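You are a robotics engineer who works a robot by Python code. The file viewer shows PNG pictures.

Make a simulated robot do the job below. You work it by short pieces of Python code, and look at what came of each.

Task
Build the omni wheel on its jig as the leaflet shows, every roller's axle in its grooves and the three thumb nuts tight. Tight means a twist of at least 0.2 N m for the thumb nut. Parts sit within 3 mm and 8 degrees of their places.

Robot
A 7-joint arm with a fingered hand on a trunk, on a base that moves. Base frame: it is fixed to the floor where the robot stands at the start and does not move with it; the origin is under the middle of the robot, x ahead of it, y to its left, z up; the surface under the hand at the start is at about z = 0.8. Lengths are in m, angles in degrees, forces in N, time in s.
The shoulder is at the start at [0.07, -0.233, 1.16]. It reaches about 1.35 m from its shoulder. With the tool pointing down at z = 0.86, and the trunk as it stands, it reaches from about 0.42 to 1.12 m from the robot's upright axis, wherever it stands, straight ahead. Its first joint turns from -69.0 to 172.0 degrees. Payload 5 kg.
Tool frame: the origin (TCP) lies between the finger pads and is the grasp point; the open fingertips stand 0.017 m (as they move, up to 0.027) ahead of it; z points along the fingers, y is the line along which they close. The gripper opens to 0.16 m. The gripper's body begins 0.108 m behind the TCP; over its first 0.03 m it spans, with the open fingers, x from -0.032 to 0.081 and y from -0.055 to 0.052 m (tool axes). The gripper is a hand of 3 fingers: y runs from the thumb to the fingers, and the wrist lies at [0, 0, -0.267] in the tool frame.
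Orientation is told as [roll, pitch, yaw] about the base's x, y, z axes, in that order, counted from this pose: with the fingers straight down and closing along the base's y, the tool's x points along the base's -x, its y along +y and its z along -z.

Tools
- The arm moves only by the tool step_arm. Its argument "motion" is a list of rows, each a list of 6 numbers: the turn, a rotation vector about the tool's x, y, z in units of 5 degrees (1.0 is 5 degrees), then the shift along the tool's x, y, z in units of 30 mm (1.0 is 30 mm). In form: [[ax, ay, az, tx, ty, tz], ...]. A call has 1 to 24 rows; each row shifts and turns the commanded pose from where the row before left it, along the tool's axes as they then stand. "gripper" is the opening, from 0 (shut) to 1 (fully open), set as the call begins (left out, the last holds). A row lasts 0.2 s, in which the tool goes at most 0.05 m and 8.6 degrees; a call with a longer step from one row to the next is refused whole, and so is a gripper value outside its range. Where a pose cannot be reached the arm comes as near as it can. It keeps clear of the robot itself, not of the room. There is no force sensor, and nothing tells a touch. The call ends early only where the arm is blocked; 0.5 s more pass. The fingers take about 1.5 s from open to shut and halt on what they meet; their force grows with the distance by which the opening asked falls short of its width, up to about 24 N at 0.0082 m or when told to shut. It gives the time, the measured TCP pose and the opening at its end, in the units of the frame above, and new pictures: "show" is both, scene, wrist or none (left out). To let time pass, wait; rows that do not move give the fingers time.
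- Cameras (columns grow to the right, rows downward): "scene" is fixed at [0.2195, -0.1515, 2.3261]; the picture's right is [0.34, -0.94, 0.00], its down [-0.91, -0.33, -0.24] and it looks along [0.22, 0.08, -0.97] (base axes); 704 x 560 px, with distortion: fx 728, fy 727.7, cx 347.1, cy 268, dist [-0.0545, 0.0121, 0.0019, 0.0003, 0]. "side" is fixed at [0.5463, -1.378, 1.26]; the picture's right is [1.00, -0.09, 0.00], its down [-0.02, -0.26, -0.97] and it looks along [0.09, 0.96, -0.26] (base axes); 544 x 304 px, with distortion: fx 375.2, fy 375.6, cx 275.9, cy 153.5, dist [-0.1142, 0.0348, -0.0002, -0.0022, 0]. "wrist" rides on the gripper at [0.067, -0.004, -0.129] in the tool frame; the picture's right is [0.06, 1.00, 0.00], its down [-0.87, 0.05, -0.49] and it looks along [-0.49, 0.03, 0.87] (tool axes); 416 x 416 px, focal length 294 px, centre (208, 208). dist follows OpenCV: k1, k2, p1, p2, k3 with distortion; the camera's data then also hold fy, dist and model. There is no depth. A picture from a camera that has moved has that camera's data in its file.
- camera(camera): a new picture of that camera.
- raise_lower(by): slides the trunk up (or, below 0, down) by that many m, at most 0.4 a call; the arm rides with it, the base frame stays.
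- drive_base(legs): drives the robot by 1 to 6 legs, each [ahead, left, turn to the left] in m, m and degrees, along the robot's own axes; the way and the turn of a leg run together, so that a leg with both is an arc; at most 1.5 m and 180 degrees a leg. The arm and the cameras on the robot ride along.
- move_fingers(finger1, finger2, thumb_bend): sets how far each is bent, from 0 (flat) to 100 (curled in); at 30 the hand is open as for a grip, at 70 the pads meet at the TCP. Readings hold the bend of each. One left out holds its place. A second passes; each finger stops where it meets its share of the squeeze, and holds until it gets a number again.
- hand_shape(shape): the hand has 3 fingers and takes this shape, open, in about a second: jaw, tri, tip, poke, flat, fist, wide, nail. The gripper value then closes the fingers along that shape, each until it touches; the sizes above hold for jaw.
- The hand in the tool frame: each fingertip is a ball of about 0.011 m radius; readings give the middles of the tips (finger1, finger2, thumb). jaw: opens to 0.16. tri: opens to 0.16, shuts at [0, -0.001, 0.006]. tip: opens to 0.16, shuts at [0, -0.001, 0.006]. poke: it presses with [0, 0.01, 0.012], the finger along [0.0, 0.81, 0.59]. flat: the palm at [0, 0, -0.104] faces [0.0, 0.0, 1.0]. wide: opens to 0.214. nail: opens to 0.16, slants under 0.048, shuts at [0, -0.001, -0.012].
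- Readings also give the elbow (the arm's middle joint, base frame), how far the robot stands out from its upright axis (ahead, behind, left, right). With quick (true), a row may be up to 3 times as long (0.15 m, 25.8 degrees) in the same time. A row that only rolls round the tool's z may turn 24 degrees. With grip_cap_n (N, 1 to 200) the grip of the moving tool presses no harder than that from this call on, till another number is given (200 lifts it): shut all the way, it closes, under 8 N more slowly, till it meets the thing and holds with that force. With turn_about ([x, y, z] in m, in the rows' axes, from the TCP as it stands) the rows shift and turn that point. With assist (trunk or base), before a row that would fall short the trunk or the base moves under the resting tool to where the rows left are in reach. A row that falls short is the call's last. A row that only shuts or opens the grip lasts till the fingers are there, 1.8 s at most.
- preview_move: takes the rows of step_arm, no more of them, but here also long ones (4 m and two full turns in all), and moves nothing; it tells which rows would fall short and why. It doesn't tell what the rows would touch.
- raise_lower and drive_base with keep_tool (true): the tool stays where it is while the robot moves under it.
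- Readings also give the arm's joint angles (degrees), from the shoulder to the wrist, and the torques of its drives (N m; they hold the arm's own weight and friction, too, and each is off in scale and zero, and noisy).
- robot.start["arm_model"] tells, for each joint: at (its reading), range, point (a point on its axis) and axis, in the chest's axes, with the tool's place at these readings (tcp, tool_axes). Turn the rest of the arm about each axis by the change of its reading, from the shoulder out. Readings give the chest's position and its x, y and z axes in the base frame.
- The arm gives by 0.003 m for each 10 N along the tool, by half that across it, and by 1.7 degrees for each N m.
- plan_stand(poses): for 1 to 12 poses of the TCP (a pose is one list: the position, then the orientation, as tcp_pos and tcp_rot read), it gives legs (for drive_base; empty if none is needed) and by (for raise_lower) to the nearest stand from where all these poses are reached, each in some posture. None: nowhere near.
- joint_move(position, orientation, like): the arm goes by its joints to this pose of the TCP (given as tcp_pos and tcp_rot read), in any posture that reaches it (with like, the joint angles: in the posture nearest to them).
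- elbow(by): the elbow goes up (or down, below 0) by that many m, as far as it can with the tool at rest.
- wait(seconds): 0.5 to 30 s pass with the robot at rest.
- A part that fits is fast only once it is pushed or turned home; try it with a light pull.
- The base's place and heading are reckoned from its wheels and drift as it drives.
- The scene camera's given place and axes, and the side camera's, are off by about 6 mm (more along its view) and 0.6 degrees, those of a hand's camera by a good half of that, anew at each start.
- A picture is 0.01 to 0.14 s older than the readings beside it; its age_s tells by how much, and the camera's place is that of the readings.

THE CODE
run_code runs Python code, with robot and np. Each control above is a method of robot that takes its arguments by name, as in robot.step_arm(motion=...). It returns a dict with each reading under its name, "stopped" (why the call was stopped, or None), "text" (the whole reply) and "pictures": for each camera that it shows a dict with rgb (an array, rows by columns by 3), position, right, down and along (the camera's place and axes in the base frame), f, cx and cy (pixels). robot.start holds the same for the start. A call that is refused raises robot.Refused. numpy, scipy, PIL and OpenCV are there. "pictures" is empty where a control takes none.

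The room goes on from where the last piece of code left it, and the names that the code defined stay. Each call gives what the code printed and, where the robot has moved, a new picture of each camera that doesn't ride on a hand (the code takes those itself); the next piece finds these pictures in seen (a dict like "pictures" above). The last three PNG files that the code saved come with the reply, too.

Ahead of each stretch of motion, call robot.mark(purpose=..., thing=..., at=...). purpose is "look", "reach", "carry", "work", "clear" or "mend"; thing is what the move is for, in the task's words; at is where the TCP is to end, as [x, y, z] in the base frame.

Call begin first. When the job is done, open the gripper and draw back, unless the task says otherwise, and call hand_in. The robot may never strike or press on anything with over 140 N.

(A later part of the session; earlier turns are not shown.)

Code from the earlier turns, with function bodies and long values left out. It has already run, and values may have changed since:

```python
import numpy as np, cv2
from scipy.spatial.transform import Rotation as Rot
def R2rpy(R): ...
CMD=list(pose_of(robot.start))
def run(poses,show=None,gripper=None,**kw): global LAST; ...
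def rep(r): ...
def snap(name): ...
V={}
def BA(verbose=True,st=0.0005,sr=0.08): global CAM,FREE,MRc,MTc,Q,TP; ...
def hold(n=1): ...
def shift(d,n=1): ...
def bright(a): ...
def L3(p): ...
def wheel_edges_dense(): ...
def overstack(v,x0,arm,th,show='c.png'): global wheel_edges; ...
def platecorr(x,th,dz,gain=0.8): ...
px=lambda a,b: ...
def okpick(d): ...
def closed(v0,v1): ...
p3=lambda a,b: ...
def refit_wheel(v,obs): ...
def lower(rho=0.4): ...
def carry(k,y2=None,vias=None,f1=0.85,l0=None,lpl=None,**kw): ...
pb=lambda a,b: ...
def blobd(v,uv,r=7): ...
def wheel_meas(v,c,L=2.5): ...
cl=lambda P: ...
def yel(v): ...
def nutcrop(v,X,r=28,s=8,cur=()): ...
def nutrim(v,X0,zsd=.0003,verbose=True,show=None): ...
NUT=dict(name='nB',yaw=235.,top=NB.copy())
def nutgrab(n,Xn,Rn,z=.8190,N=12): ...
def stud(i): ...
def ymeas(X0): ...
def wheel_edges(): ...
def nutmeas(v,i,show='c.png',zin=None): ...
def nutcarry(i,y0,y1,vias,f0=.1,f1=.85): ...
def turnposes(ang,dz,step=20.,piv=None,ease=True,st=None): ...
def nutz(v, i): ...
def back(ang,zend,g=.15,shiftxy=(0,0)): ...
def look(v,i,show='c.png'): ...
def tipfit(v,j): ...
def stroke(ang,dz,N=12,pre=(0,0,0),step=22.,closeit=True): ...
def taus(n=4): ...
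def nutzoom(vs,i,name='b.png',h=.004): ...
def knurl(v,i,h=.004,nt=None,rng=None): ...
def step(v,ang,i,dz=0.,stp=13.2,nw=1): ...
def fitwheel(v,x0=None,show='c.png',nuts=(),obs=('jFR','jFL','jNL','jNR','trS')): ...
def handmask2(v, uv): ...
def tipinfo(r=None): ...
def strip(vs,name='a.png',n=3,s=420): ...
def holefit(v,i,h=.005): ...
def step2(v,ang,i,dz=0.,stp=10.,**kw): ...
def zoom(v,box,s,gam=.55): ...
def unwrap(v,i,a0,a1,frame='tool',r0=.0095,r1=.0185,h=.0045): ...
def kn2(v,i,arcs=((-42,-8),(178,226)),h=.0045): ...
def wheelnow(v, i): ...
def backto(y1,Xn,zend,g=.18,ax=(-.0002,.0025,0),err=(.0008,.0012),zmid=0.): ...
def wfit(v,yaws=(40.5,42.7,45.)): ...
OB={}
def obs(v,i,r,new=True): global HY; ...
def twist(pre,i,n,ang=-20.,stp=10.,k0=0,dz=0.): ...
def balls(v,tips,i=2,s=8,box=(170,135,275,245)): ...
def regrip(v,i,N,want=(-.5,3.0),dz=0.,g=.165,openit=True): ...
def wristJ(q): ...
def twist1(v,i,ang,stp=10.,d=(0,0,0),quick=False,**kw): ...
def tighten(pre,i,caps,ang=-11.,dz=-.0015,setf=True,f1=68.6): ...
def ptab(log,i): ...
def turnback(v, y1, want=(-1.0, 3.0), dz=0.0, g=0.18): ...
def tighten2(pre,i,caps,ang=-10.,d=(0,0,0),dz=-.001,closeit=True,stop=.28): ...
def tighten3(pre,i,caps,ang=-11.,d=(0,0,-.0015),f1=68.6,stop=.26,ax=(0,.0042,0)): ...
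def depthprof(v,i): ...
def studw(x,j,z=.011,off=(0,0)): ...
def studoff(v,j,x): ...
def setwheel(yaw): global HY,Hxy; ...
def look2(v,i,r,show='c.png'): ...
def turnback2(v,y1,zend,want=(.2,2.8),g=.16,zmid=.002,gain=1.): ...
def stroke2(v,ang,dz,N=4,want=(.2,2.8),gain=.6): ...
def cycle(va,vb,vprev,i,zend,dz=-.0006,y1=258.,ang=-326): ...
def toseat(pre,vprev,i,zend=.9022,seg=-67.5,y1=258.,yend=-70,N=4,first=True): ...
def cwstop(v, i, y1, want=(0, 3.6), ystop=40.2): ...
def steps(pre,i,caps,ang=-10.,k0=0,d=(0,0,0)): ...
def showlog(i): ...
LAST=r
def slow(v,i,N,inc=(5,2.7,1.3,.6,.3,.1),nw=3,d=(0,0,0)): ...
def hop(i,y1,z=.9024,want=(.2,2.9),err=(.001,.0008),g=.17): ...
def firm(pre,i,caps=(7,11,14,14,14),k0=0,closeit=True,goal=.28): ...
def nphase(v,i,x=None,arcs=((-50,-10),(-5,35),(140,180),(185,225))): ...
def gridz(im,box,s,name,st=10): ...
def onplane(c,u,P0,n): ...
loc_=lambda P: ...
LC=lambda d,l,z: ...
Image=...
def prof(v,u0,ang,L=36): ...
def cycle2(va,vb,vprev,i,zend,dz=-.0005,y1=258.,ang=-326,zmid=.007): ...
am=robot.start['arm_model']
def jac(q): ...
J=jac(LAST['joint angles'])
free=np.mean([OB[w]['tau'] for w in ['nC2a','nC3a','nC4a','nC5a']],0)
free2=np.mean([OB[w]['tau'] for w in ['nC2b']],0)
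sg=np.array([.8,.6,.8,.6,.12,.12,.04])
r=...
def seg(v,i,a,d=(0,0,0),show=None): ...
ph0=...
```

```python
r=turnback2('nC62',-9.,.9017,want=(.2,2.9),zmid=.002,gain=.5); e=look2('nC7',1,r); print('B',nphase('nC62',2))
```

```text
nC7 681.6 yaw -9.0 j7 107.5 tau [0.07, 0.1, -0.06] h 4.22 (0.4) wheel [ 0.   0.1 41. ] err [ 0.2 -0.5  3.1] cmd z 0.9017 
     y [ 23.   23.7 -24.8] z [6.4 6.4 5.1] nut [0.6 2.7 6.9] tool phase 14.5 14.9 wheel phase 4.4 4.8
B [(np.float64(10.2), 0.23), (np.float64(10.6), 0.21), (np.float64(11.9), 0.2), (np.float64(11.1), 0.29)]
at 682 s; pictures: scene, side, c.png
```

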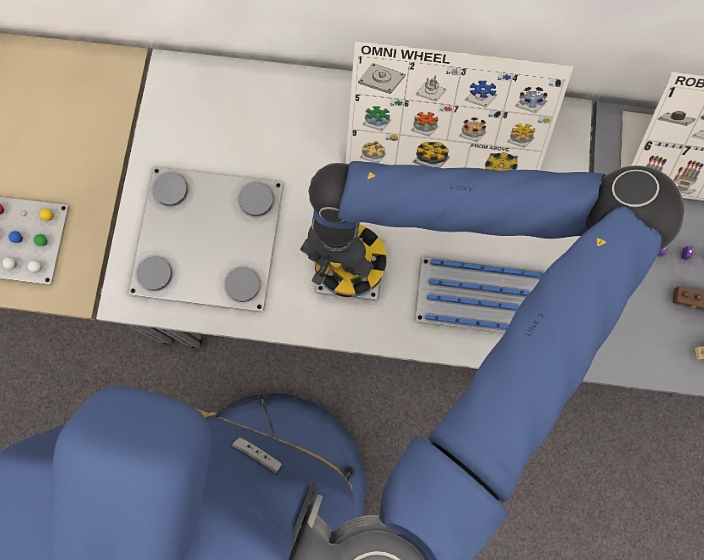

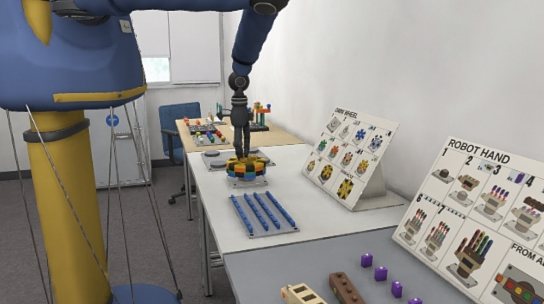

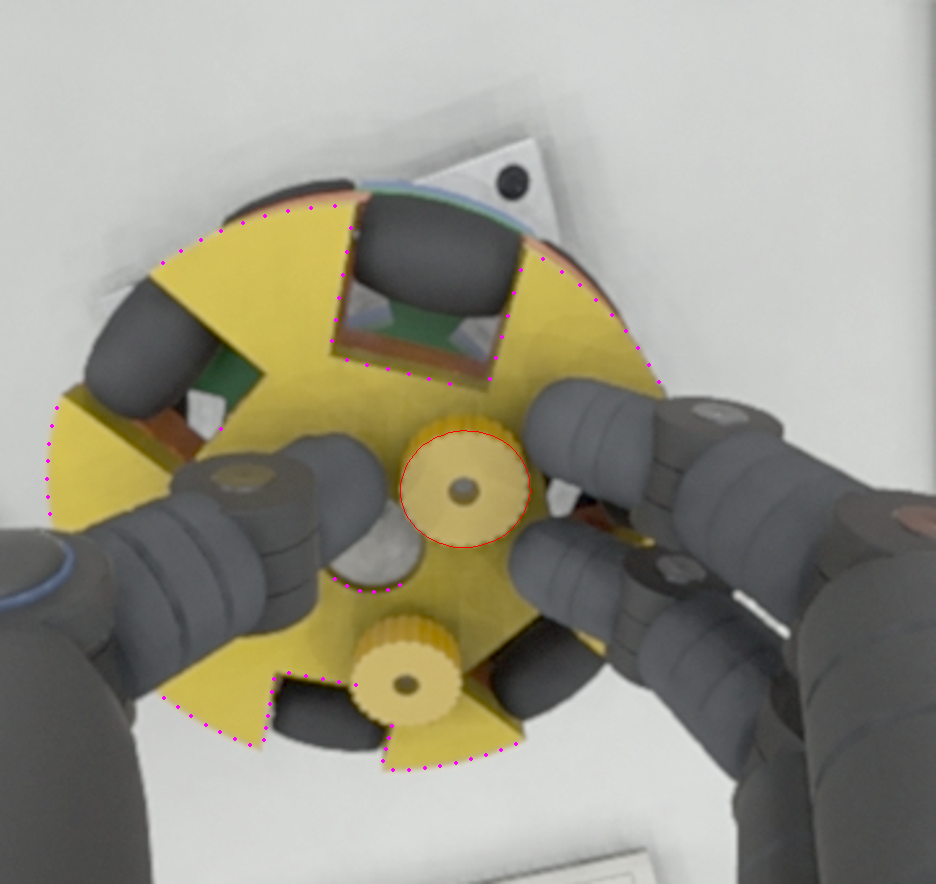

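```python
for v in ['nC1','nC2a','nC2b','nC3a','nC3b','nC4a','nC4b','nC5a','nC62']: print(v,'B',[(float(a),float(b)) for a,b in nphase(v,2)])
for v in ['nC5b','nC5c','nC60','nC61','nC7']: print(v,'A',[(float(a),float(b)) for a,b in nphase(v,0)])
setwheel(41.)
```

```text
nC1 B [(3.1, 0.25), (3.3, 0.18), (4.1, 0.17), (3.9, 0.07)]
nC2a B [(3.3, 0.22), (3.2, 0.27), (4.6, 0.22), (4.4, 0.22)]
nC2b B [(3.6, 0.27), (3.9, 0.18), (4.1, 0.16), (3.4, 0.14)]
nC3a B [(2.7, 0.22), (3.3, 0.23), (4.8, 0.25), (4.2, 0.19)]
nC3b B [(3.0, 0.26), (3.4, 0.25), (3.6, 0.17), (4.3, 0.09)]
nC4a B [(3.4, 0.22), (2.7, 0.25), (4.6, 0.27), (4.1, 0.21)]
nC4b B [(3.3, 0.24), (3.8, 0.23), (3.2, 0.14), (3.0, 0.16)]
nC5a B [(3.3, 0.25), (3.6, 0.24), (5.5, 0.12), (4.3, 0.18)]
nC62 B [(10.2, 0.23), (10.6, 0.21), (11.9, 0.2), (11.1, 0.29)]
nC5b A [(5.7, 0.24), (5.4, 0.58), (14.9, 0.36), (14.2, 0.41)]
nC5c A [(6.8, 0.69), (4.8, 0.11), (9.4, 1.01), (10.1, 0.55)]
nC60 A [(9.8, 0.07), (2.7, 0.33), (2.8, 0.21), (2.0, 0.18)]
nC61 A [(12.7, 0.21), (12.3, 0.22), (0.3, 0.31), (14.2, 0.14)]
nC7 A [(12.2, 0.22), (12.6, 0.22), (12.4, 0.21), (12.4, 0.19)]
at 682 s; pictures: none, as the robot has not moved
```

```python
hi=firm('nC8',1,caps=(7,11,14,14)); print(hi)
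for k in range(4):
    v='nC8%d'%k
    if v in OB: print(v,'A',[(float(a),float(b)) for a,b in nphase(v,0)],'B',[(float(a),float(b)) for a,b in nphase(v,2)])
```

```text
-0.04 [0.1, -0.2, -9.2] [[14.7, 17.7, 5.1], [-15.3, 16.5, 6.4], [-0.2, -19.0, 3.8]]
nC80 684.9 N 7 yaw -19.0 tau7 [0.22, 0.08] mean 0.15 lag [-0.1, -0.1] t56 [0.24, -0.73] 
    phase 5.7 5.0 wheel [-0.2  0.  40.8] dz 3.6 y [ 17.   17.  -19.1] z [5.8 5.9 5. ] nut [0.6 2.4 7.5] w 0.0136
nC81 687.2 N 11 yaw -29.0 tau7 [0.21, 0.31, 0.31] mean 0.28 lag [0.1, 0.1, 0.1] t56 [0.47, -0.83] 
    phase 11.7 11.9 wheel [-0.   0.4 40.4] dz 1.8 y [ 15.7  17.  -19.1] z [6.7 5.9 5. ] nut [0.5 2.5 6.8] w 0.0144
nC82 689.8 N 14 yaw -39.0 tau7 [0.38, 0.34, 0.37] mean 0.36 lag [0.4, 0.6, 0.6] t56 [0.14, 0.22] 
    phase 2.9 3.9 wheel [-0.1  0.2 40.5] dz 2.6 y [ 15.7  17.  -17.3] z [6.7 5.9 4.3] nut [0.  3.  7.2] w 0.0146
nC83 692.0 N 14 yaw -49.0 tau7 [0.2, 0.22, 0.23] mean 0.22 lag [0.2, 0.2, 0.2] t56 [-0.5, -1.48] 
    phase 4.4 3.5 wheel [-0.3  0.1 40.3] dz 3.1 y [ 15.  18. -19.] z [6.2 5.9 3.7] nut [-1.3  2.9  8. ] w 0.0143
1
nC80 A [(12.4, 0.21), (12.8, 0.21), (13.4, 0.2), (12.8, 0.16)] B [(5.8, 1.06), (1.7, 0.29), (14.3, 0.05), (2.6, 1.4)]
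nC81 A [(11.7, 0.24), (12.3, 0.19), (13.8, 0.57), (13.2, 0.17)] B [(13.4, 0.32), (8.9, 0.12), (6.1, 0.39), (9.5, 0.41)]
nC82 A [(12.3, 0.17), (12.3, 0.21), (10.9, 0.22), (12.6, 0.2)] B [(12.9, 0.69), (13.3, 1.66), (10.2, 0.38), (12.6, 0.2)]
nC83 A [(12.6, 0.21), (0.7, 0.58), (12.6, 0.2), (12.1, 0.15)] B [(1.5, 0.22), (9.9, 0.12), (11.4, 0.19), (11.1, 0.19)]
at 692 s; pictures: scene, side, a.png
```

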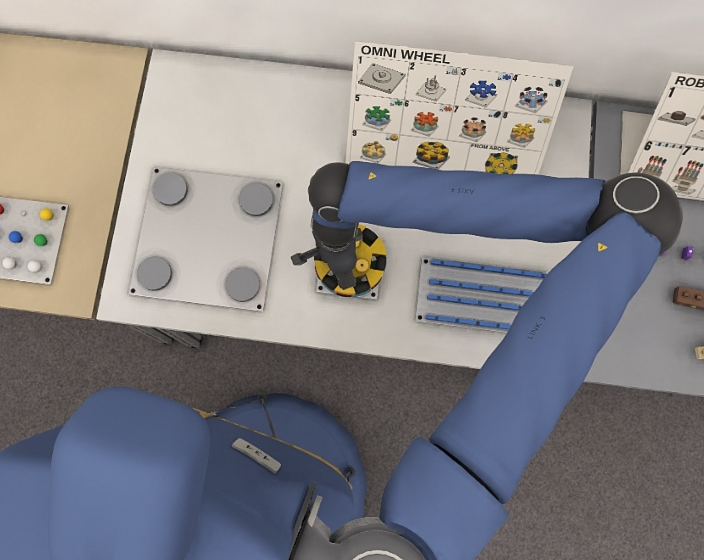

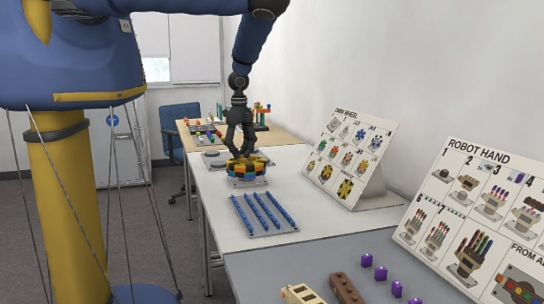

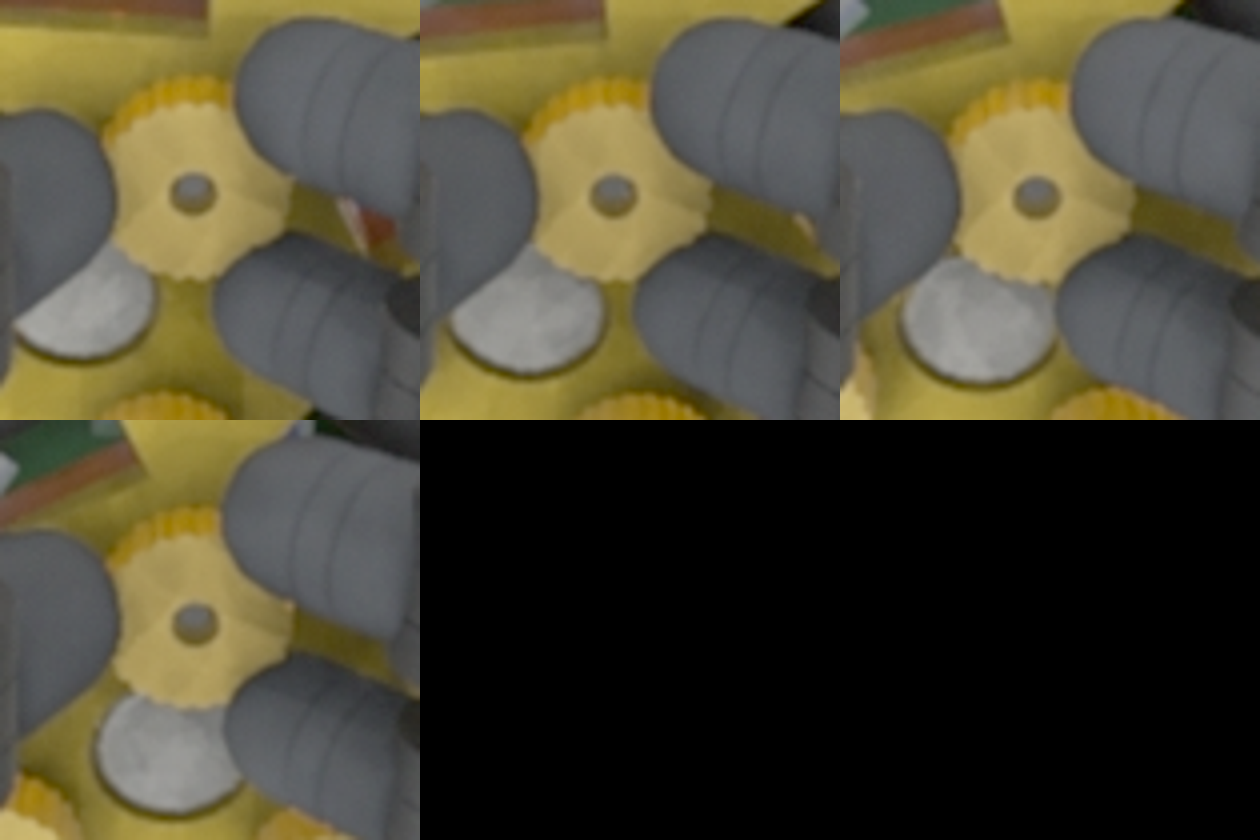

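```python
robot.mark(purpose='clear',thing='thumb nut',at=L3(CMD[0]+[0,0,.001]))
r=run(hold(1)+shift([0,0,.001]),gripper=.17); e=look2('nC9',1,r,'d.png'); print('B',[(float(a),float(b)) for a,b in nphase('nC9',2)],'A',[(float(a),float(b)) for a,b in nphase('nC9',0)])
r=hop(2,118.,z=.9021,err=(.0005,0.)); e=look2('nBx',2,r)
for j,n in ((0,'A'),(1,'C'),(2,'B')): print(n,[(float(a),float(b)) for a,b in nphase('nBx',j)])
```

```text
nC9 693.7 yaw -49.0 j7 147.2 tau [0.07, 0.07, -0.07] h 4.42 (0.7) wheel [-0.4  0.1 40.6] err [ 1.  -0.6  3. ] cmd z 0.9027 
     y [ 24.6  22.8 -26. ] z [5.9 7.1 5.4] nut [1.  2.2 7.6] tool phase 3.2 4.2 wheel phase 2.8 3.8
B [(9.6, 0.19), (11.4, 0.22), (11.1, 0.19), (11.7, 0.2)] A [(11.6, 0.23), (13.3, 0.07), (13.1, 0.18), (12.6, 0.15)]
27 every row is in reach
nBx 699.8 yaw 118.0 j7 -22.6 tau [0.19, -0.07, 0.0] h 3.62 (1.7) wheel [-0.3  0.2 40.7] err [ 0.1 -0.7  3.8] cmd z 0.9021 
     y [ 24.6  22.8 -26. ] z [5.9 7.1 5.4] nut [-0.2  2.1  8.6] tool phase 13.6 12.2 wheel phase 11.7 10.3
A [(13.4, 0.0), (8.7, 0.95), (8.7, 0.04), (6.6, 0.15)]
C [(4.3, 0.23), (4.3, 0.2), (4.6, 0.19), (3.9, 0.23)]
B [(11.9, 0.22), (12.0, 0.17), (11.2, 0.26), (10.0, 0.27)]
at 700 s; pictures: scene, side, d.png, c.png
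```

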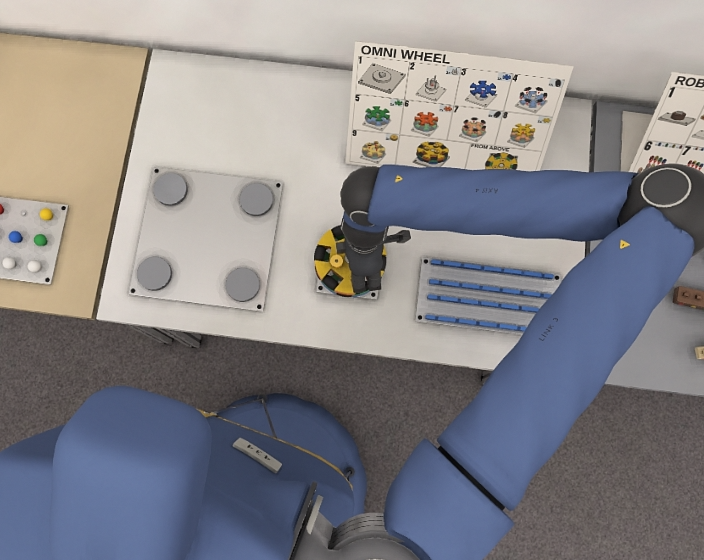

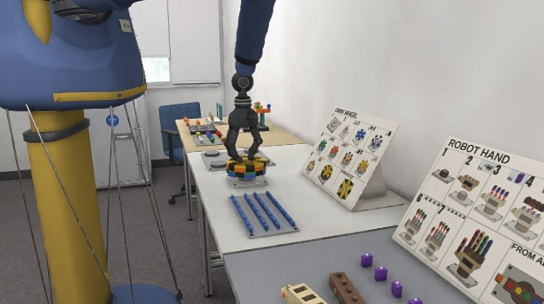

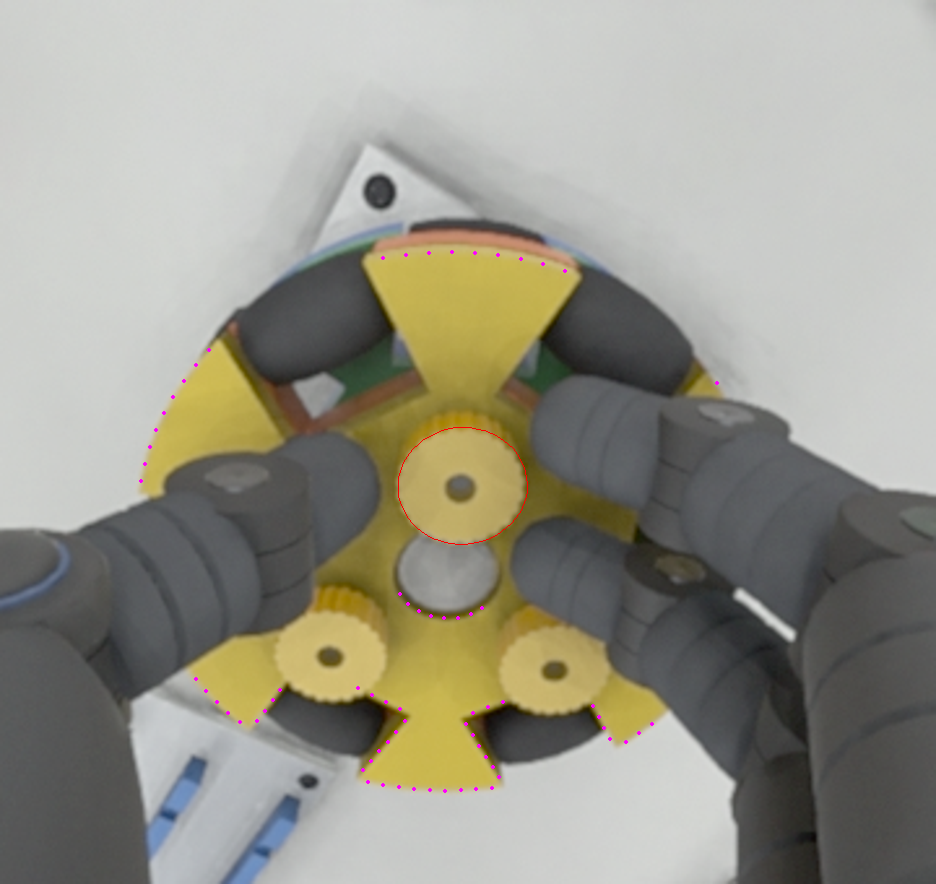

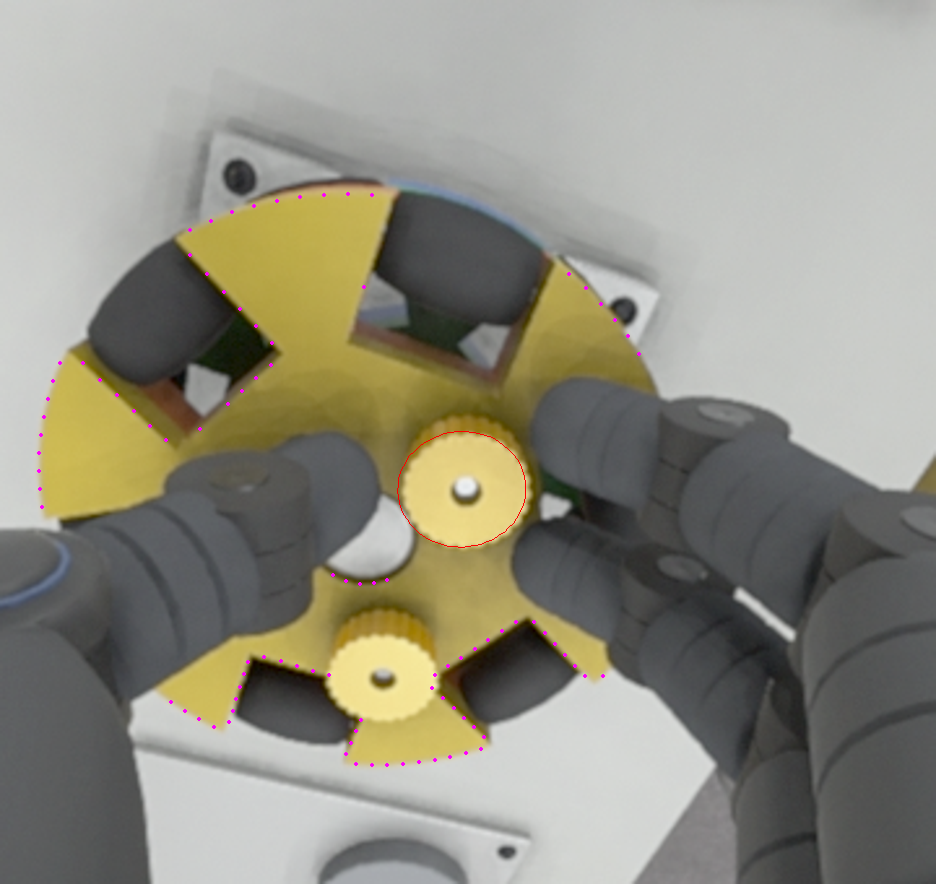

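```python
robot.mark(purpose='work',thing='thumb nut',at=L3(CMD[0]+[0,0,-.0012]))
q=(CMD[0]+np.array([0,0,-.0012]),CMD[1].copy()); r=run([q]*3,gripper=0.,grip_cap_n=4); print(r['joint torques'][4:],r['tcp_rot'],tipinfo(r))
hi=firm('nBy',2,caps=(7,11,14),closeit=False); print(hi)
for k in range(3):
    v='nBy%d'%k
    if v in OB: print(v,'C',[(float(a),float(b)) for a,b in nphase(v,1)])
```

```text
[0.04, 0.4, -0.07] [0.0, 0.2, 117.7] [[14.6, 19.2, 5.6], [-15.1, 17.7, 7.3], [-0.4, -20.2, 5.0]]
nBy0 702.7 N 7 yaw 108.0 tau7 [0.13, 0.08] mean 0.11 lag [0.2, 0.2] t56 [-0.09, 0.44] 
    phase 11.6 11.3 wheel [-0.1 -0.1 40.8] dz 1.9 y [ 17.9  18.6 -20.2] z [5.7 6.1 5.7] nut [0.4 3.  6. ] w 0.0149
nBy1 705.2 N 11 yaw 98.0 tau7 [-0.01, 0.05, 0.09] mean 0.04 lag [0.0, 0.0, 0.0] t56 [0.0, 0.57] 
    phase 11.4 9.8 wheel [ 0.1 -0.  40.8] dz 2.3 y [ 18.2  16.6 -17.8] z [6.1 6.5 5.3] nut [-0.2  3.2  6.4] w 0.0145
nBy2 707.5 N 14 yaw 88.0 tau7 [0.13, 0.16, 0.15] mean 0.15 lag [0.2, 0.1, 0.1] t56 [0.12, 0.67] 
    phase 11.6 11.7 wheel [ 0.1 -0.2 40.8] dz 3.2 y [ 16.5  16.6 -17.7] z [4.8 6.5 5.7] nut [0.2 3.4 5.8] w 0.0136
0
nBy0 C [(4.7, 0.21), (4.2, 0.24), (3.7, 0.21), (3.0, 0.18)]
nBy1 C [(3.7, 0.22), (4.2, 0.22), (3.0, 0.21), (3.3, 0.16)]
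nBy2 C [(3.8, 0.26), (4.1, 0.2), (4.4, 0.16), (3.6, 0.15)]
at 708 s; pictures: scene, side, a.png
```

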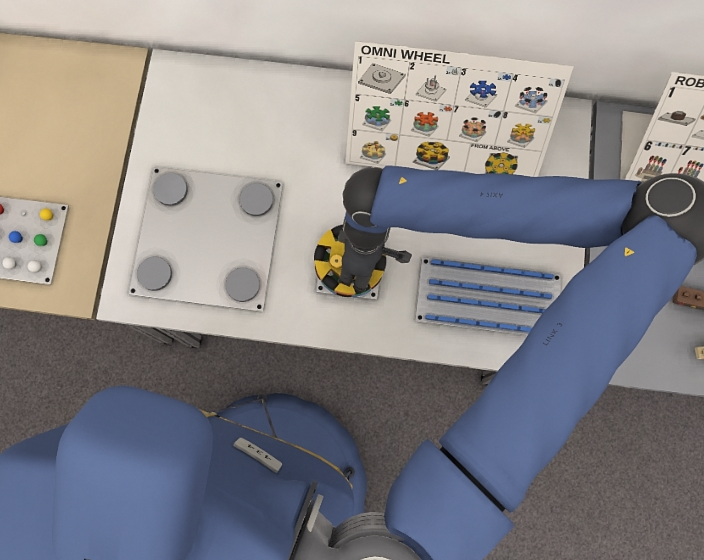

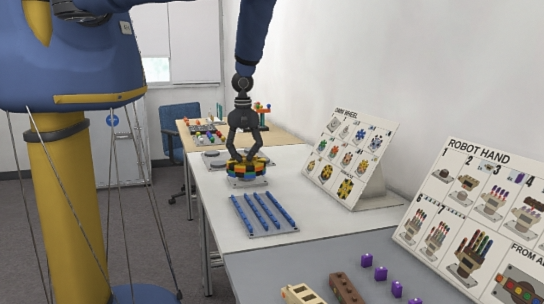

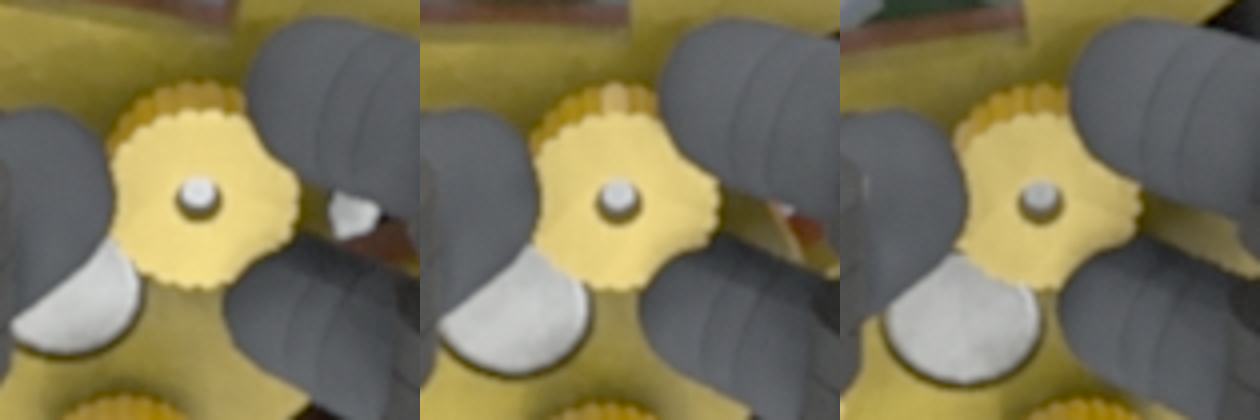

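```python
m=slow('nBy3',2,14,nw=2,d=(0,0,.0012)); vs=['nBy3']; o=OB['nBy3']
if m<.28 and o['tips'][:2,1].min()>11 and np.hypot(*o['x'][3:5])<1.2:
    m=slow('nBy4',2,14,nw=2); vs.append('nBy4')
strip(vs)
for v in vs: print(v,'C',[(float(a),float(b)) for a,b in nphase(v,1)])
```

```text
nBy3 709.9 N 14 yaw 78.0 tau7 [0.29, 0.37, 0.34] mean 0.33 lag [0.4, 0.3, 0.3] t56 [0.78, 0.86] 
    phase 11.6 10.9 wheel [-0.  -0.1 40.4] dz 1.8 y [ 14.3  17.5 -18.4] z [4.9 7.4 4.8] nut [-0.7  3.6  7.4] w 0.0134
nBy3 C [(3.7, 0.2), (3.6, 0.22), (4.3, 0.25), (3.3, 0.18)]
at 710 s; pictures: scene, side, a.png
```

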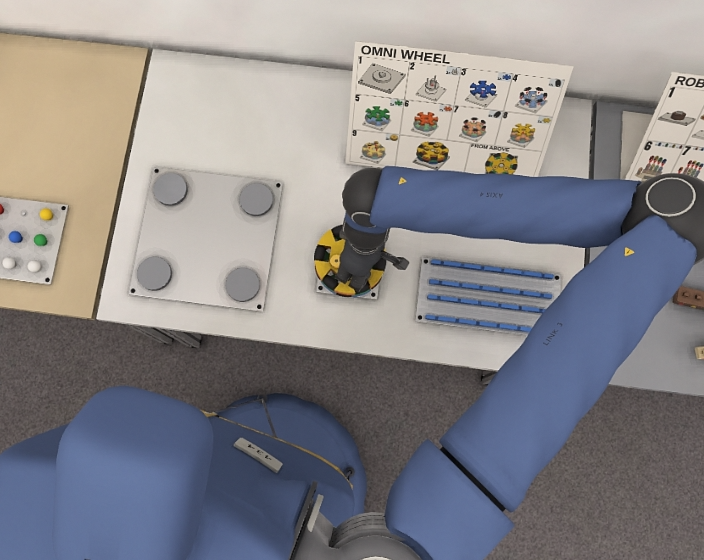

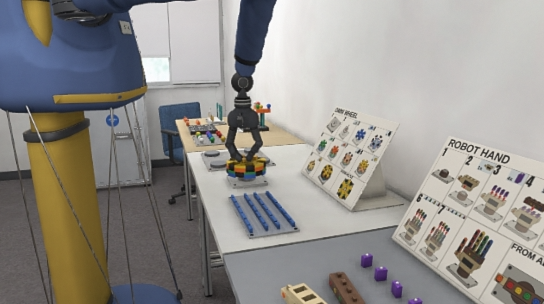

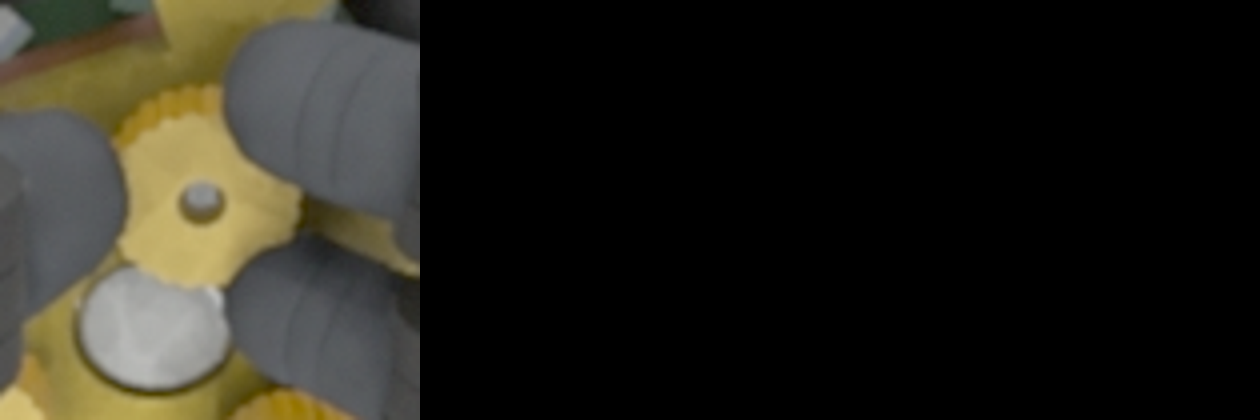

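```python
robot.mark(purpose='clear',thing='thumb nut',at=L3(CMD[0]+[0,0,.001]))
r=run(hold(1)+shift([0,0,.001]),gripper=.17); e=look2('nBz',2,r,'d.png')
for j,n in ((0,'A'),(1,'C'),(2,'B')): print(n,[(float(a),float(b)) for a,b in nphase('nBz',j)])
r=hop(0,238.,z=.9019,err=(.0003,-.0004)); e=look2('nAx',0,r)
for j,n in ((0,'A'),(1,'C'),(2,'B')): print(n,[(float(a),float(b)) for a,b in nphase('nAx',j)])
```

```text
nBz 711.3 yaw 78.0 j7 17.1 tau [0.07, 0.04, 0.03] h 3.56 (1.0) wheel [-0.   0.  40.6] err [-0.1 -0.3  2.6] cmd z 0.9031 
     y [ 24.3  24.6 -24.7] z [5.8 6.4 5.6] nut [-0.2  2.4  8.4] tool phase 3.6 3.1 wheel phase 11.5 11.0
A [(9.7, 0.24), (13.4, 0.15), (11.2, 0.17), (12.8, 0.18)]
C [(4.3, 0.21), (4.2, 0.25), (3.8, 0.21), (3.0, 0.17)]
B [(12.0, 0.25), (11.9, 0.27), (11.6, 0.22), (11.2, 0.17)]
27 every row is in reach
nAx 717.6 yaw 238.0 j7 -142.3 tau [0.13, 0.09, -0.1] h 5.99 (0.2) wheel [-0.2 -0.4 40.6] err [ 0.1 -0.7  4. ] cmd z 0.9019 
     y [ 24.3  24.6 -24.7] z [5.8 6.4 5.6] nut [0.6 2.9 6.2] tool phase 13.7 13.8 wheel phase 11.9 12.0
A [(11.9, 0.24), (12.7, 0.27), (12.7, 0.28), (12.2, 0.3)]
C [(3.2, 0.34), (4.1, 0.7), (14.7, 0.55), (7.2, 1.07)]
B [(11.2, 0.23), (10.5, 0.23), (11.6, 0.19), (10.4, 0.13)]
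at 718 s; pictures: scene, side, d.png, c.png
```

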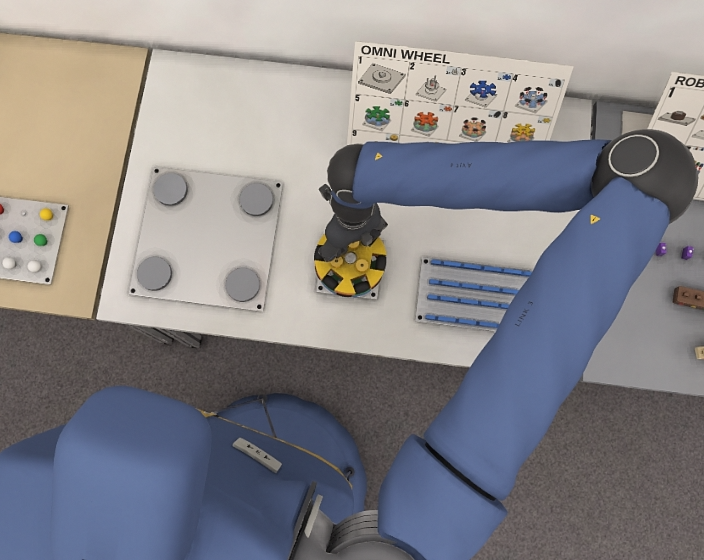

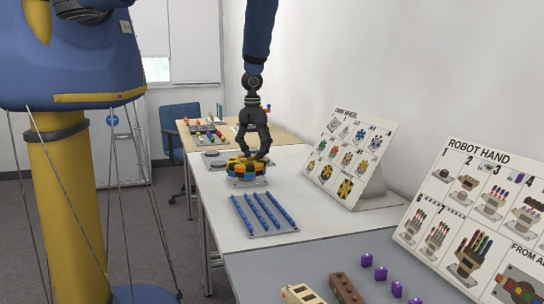

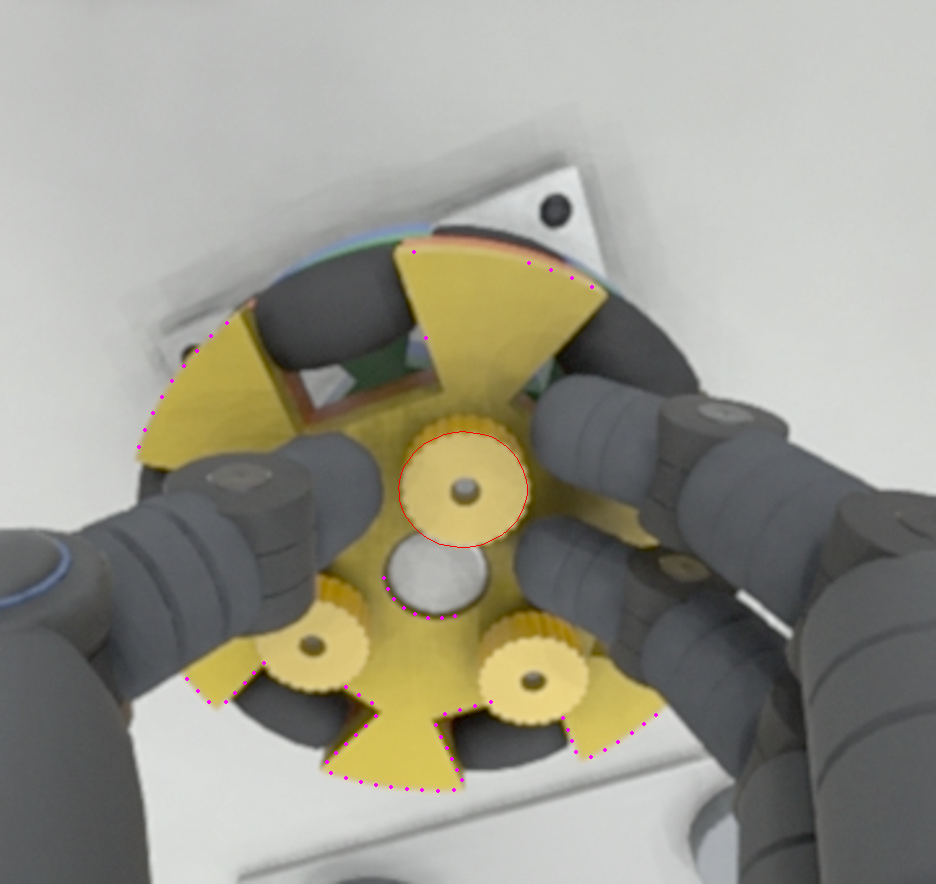

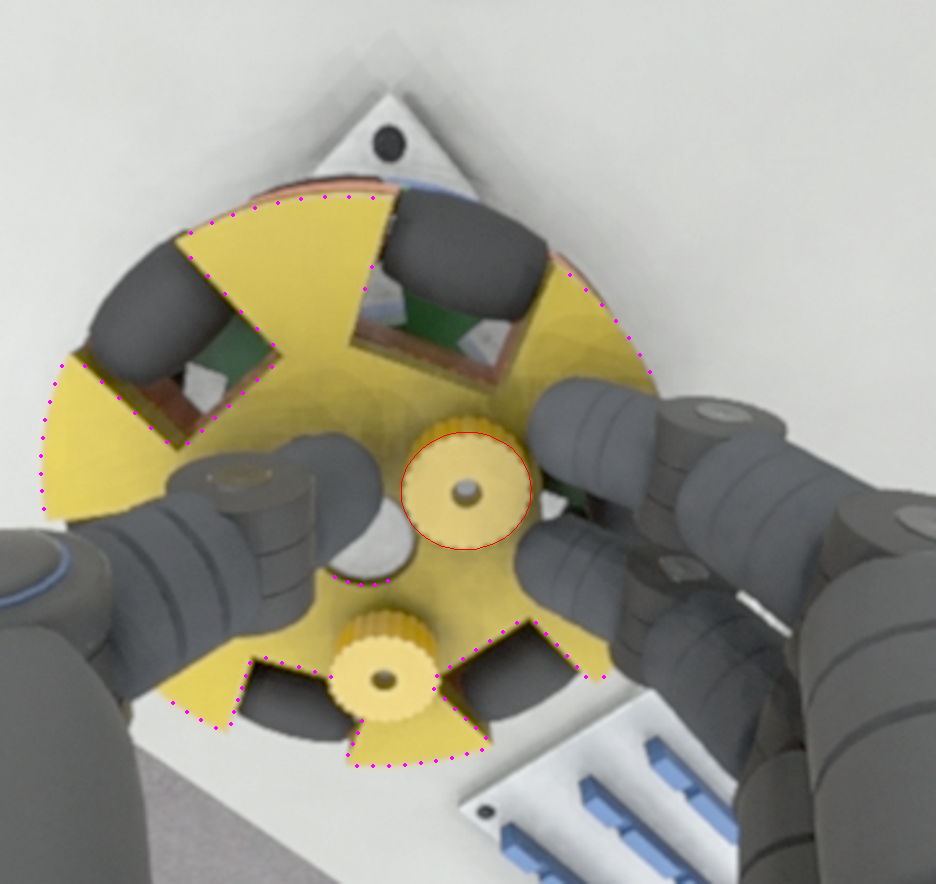

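```python
robot.mark(purpose='work',thing='thumb nut',at=L3(CMD[0]+[0,0,-.0003]))
q=(CMD[0]+np.array([0,0,-.0003]),CMD[1].copy()); r=run([q]*3,gripper=0.,grip_cap_n=4); print(r['joint torques'][4:],r['tcp_rot'],tipinfo(r))
hi=firm('nAy',0,caps=(7,11,14),closeit=False); print(hi)
for k in range(3):
    v='nAy%d'%k
    if v in OB: print(v,'B',[(float(a),float(b)) for a,b in nphase(v,2)])
```

```text
[0.49, 0.42, -0.03] [0.1, 0.2, -122.6] [[14.6, 18.9, 6.3], [-14.3, 17.5, 6.2], [-0.8, -19.4, 3.9]]
nAy0 721.2 N 7 yaw 228.0 tau7 [0.02, 0.04] mean 0.03 lag [-0.3, -0.3] t56 [0.26, 0.2] 
    phase 12.2 14.7 wheel [-0.2  0.  40.7] dz 2.4 y [ 17.9  18.1 -17.7] z [6.4 6.2 3.8] nut [-0.1  3.5  7.5] w 0.0154
nAy1 723.5 N 11 yaw 218.0 tau7 [0.01, 0.14, 0.19] mean 0.11 lag [0.0, 0.1, 0.1] t56 [0.05, -0.63] 
    phase 12.0 11.9 wheel [-0.2  0.1 40.7] dz 2.2 y [ 16.3  16.7 -17.7] z [6.  6.  3.8] nut [-0.3  3.   7.7] w 0.0143
nAy2 725.8 N 14 yaw 208.0 tau7 [0.35, 0.37, 0.4] mean 0.37 lag [0.3, 0.3, 0.3] t56 [-0.18, 0.12] 
    phase 12.7 10.6 wheel [ 0.3 -0.  40.5] dz 2.6 y [ 15.3  17.3 -17.5] z [6.7 7.2 4.5] nut [-0.2  3.6  7.3] w 0.014
1
nAy0 B [(11.0, 0.26), (10.7, 0.2), (11.9, 0.19), (9.9, 0.17)]
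nAy1 B [(11.0, 0.22), (11.7, 0.23), (11.6, 0.23), (10.5, 0.18)]
nAy2 B [(10.9, 0.2), (11.8, 0.25), (11.4, 0.08), (11.2, 0.18)]
at 726 s; pictures: scene, side, a.png
```

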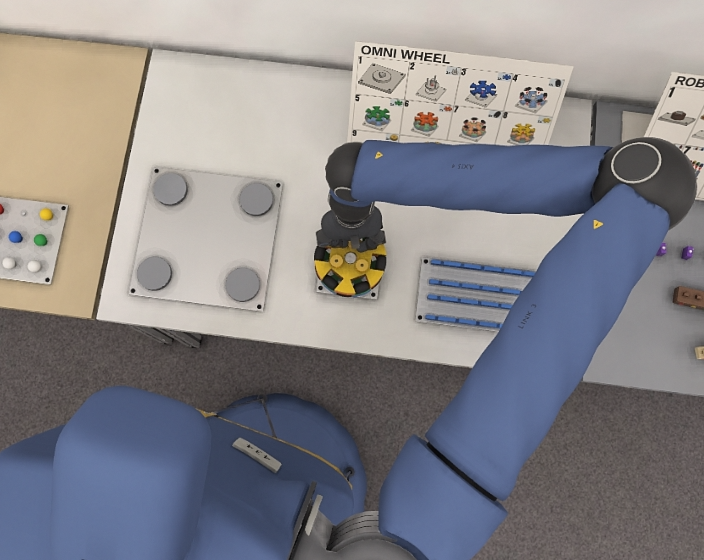

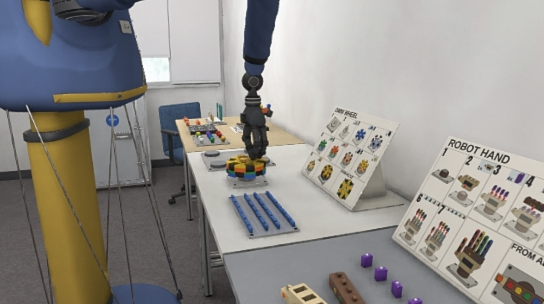

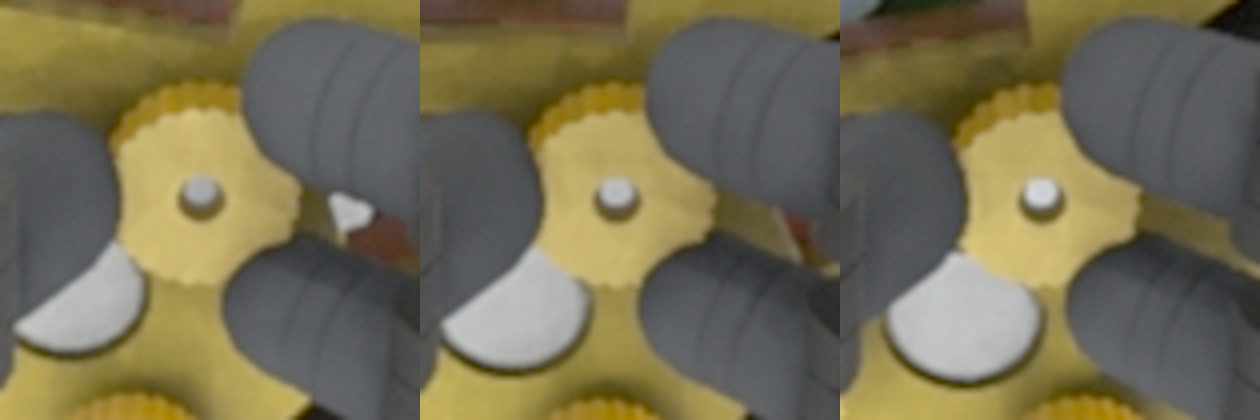

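```python
end=np.array([.600,-.075,1.02]); robot.mark(purpose='clear',thing='omni wheel',at=L3(end))
p0=CMD[0].copy(); R0=CMD[1].copy()
r=run(hold(1)+[(p0+[0,0,d],R0) for d in (.001,.007,.018,.034)],gripper=.17)
snap('fin0'); p1=CMD[0].copy()
pw=[(p1+(end-p1)*np.array([f**1.6,f**1.6,f]),R0) for f in (.2,.45,.7,.9,1.)]
r=run(pw,gripper=1.0); rep(r); snap('fin1')
Image.fromarray(bright(V['fin1']['rgb']).astype(np.uint8)).resize((1040,1040),Image.LANCZOS).save('c.png')
Image.fromarray(bright(V['fin0']['rgb']).astype(np.uint8)).resize((1040,1040),Image.LANCZOS).save('d.png')
```

```text
t 729.5 tcp [0.6014, -0.0738, 1.0235] [0.2, 0.1, -152.4] err mm [1.4 1.2 3.5] w 0.1575 bend [30.0, 31.0, 31.0]
  tips [[0.0154, 0.0897, 0.007], [-0.0151, 0.0888, 0.0064], [0.0004, -0.0912, 0.0047]]
  q [108.4, 25.6, -120.9, 123.3, -62.5, 1.7, -114.0] tau [30.95, -1.08, 11.71, 1.04, 0.14, -0.19, 0.06]
at 729 s; pictures: scene, side, c.png, d.png
```

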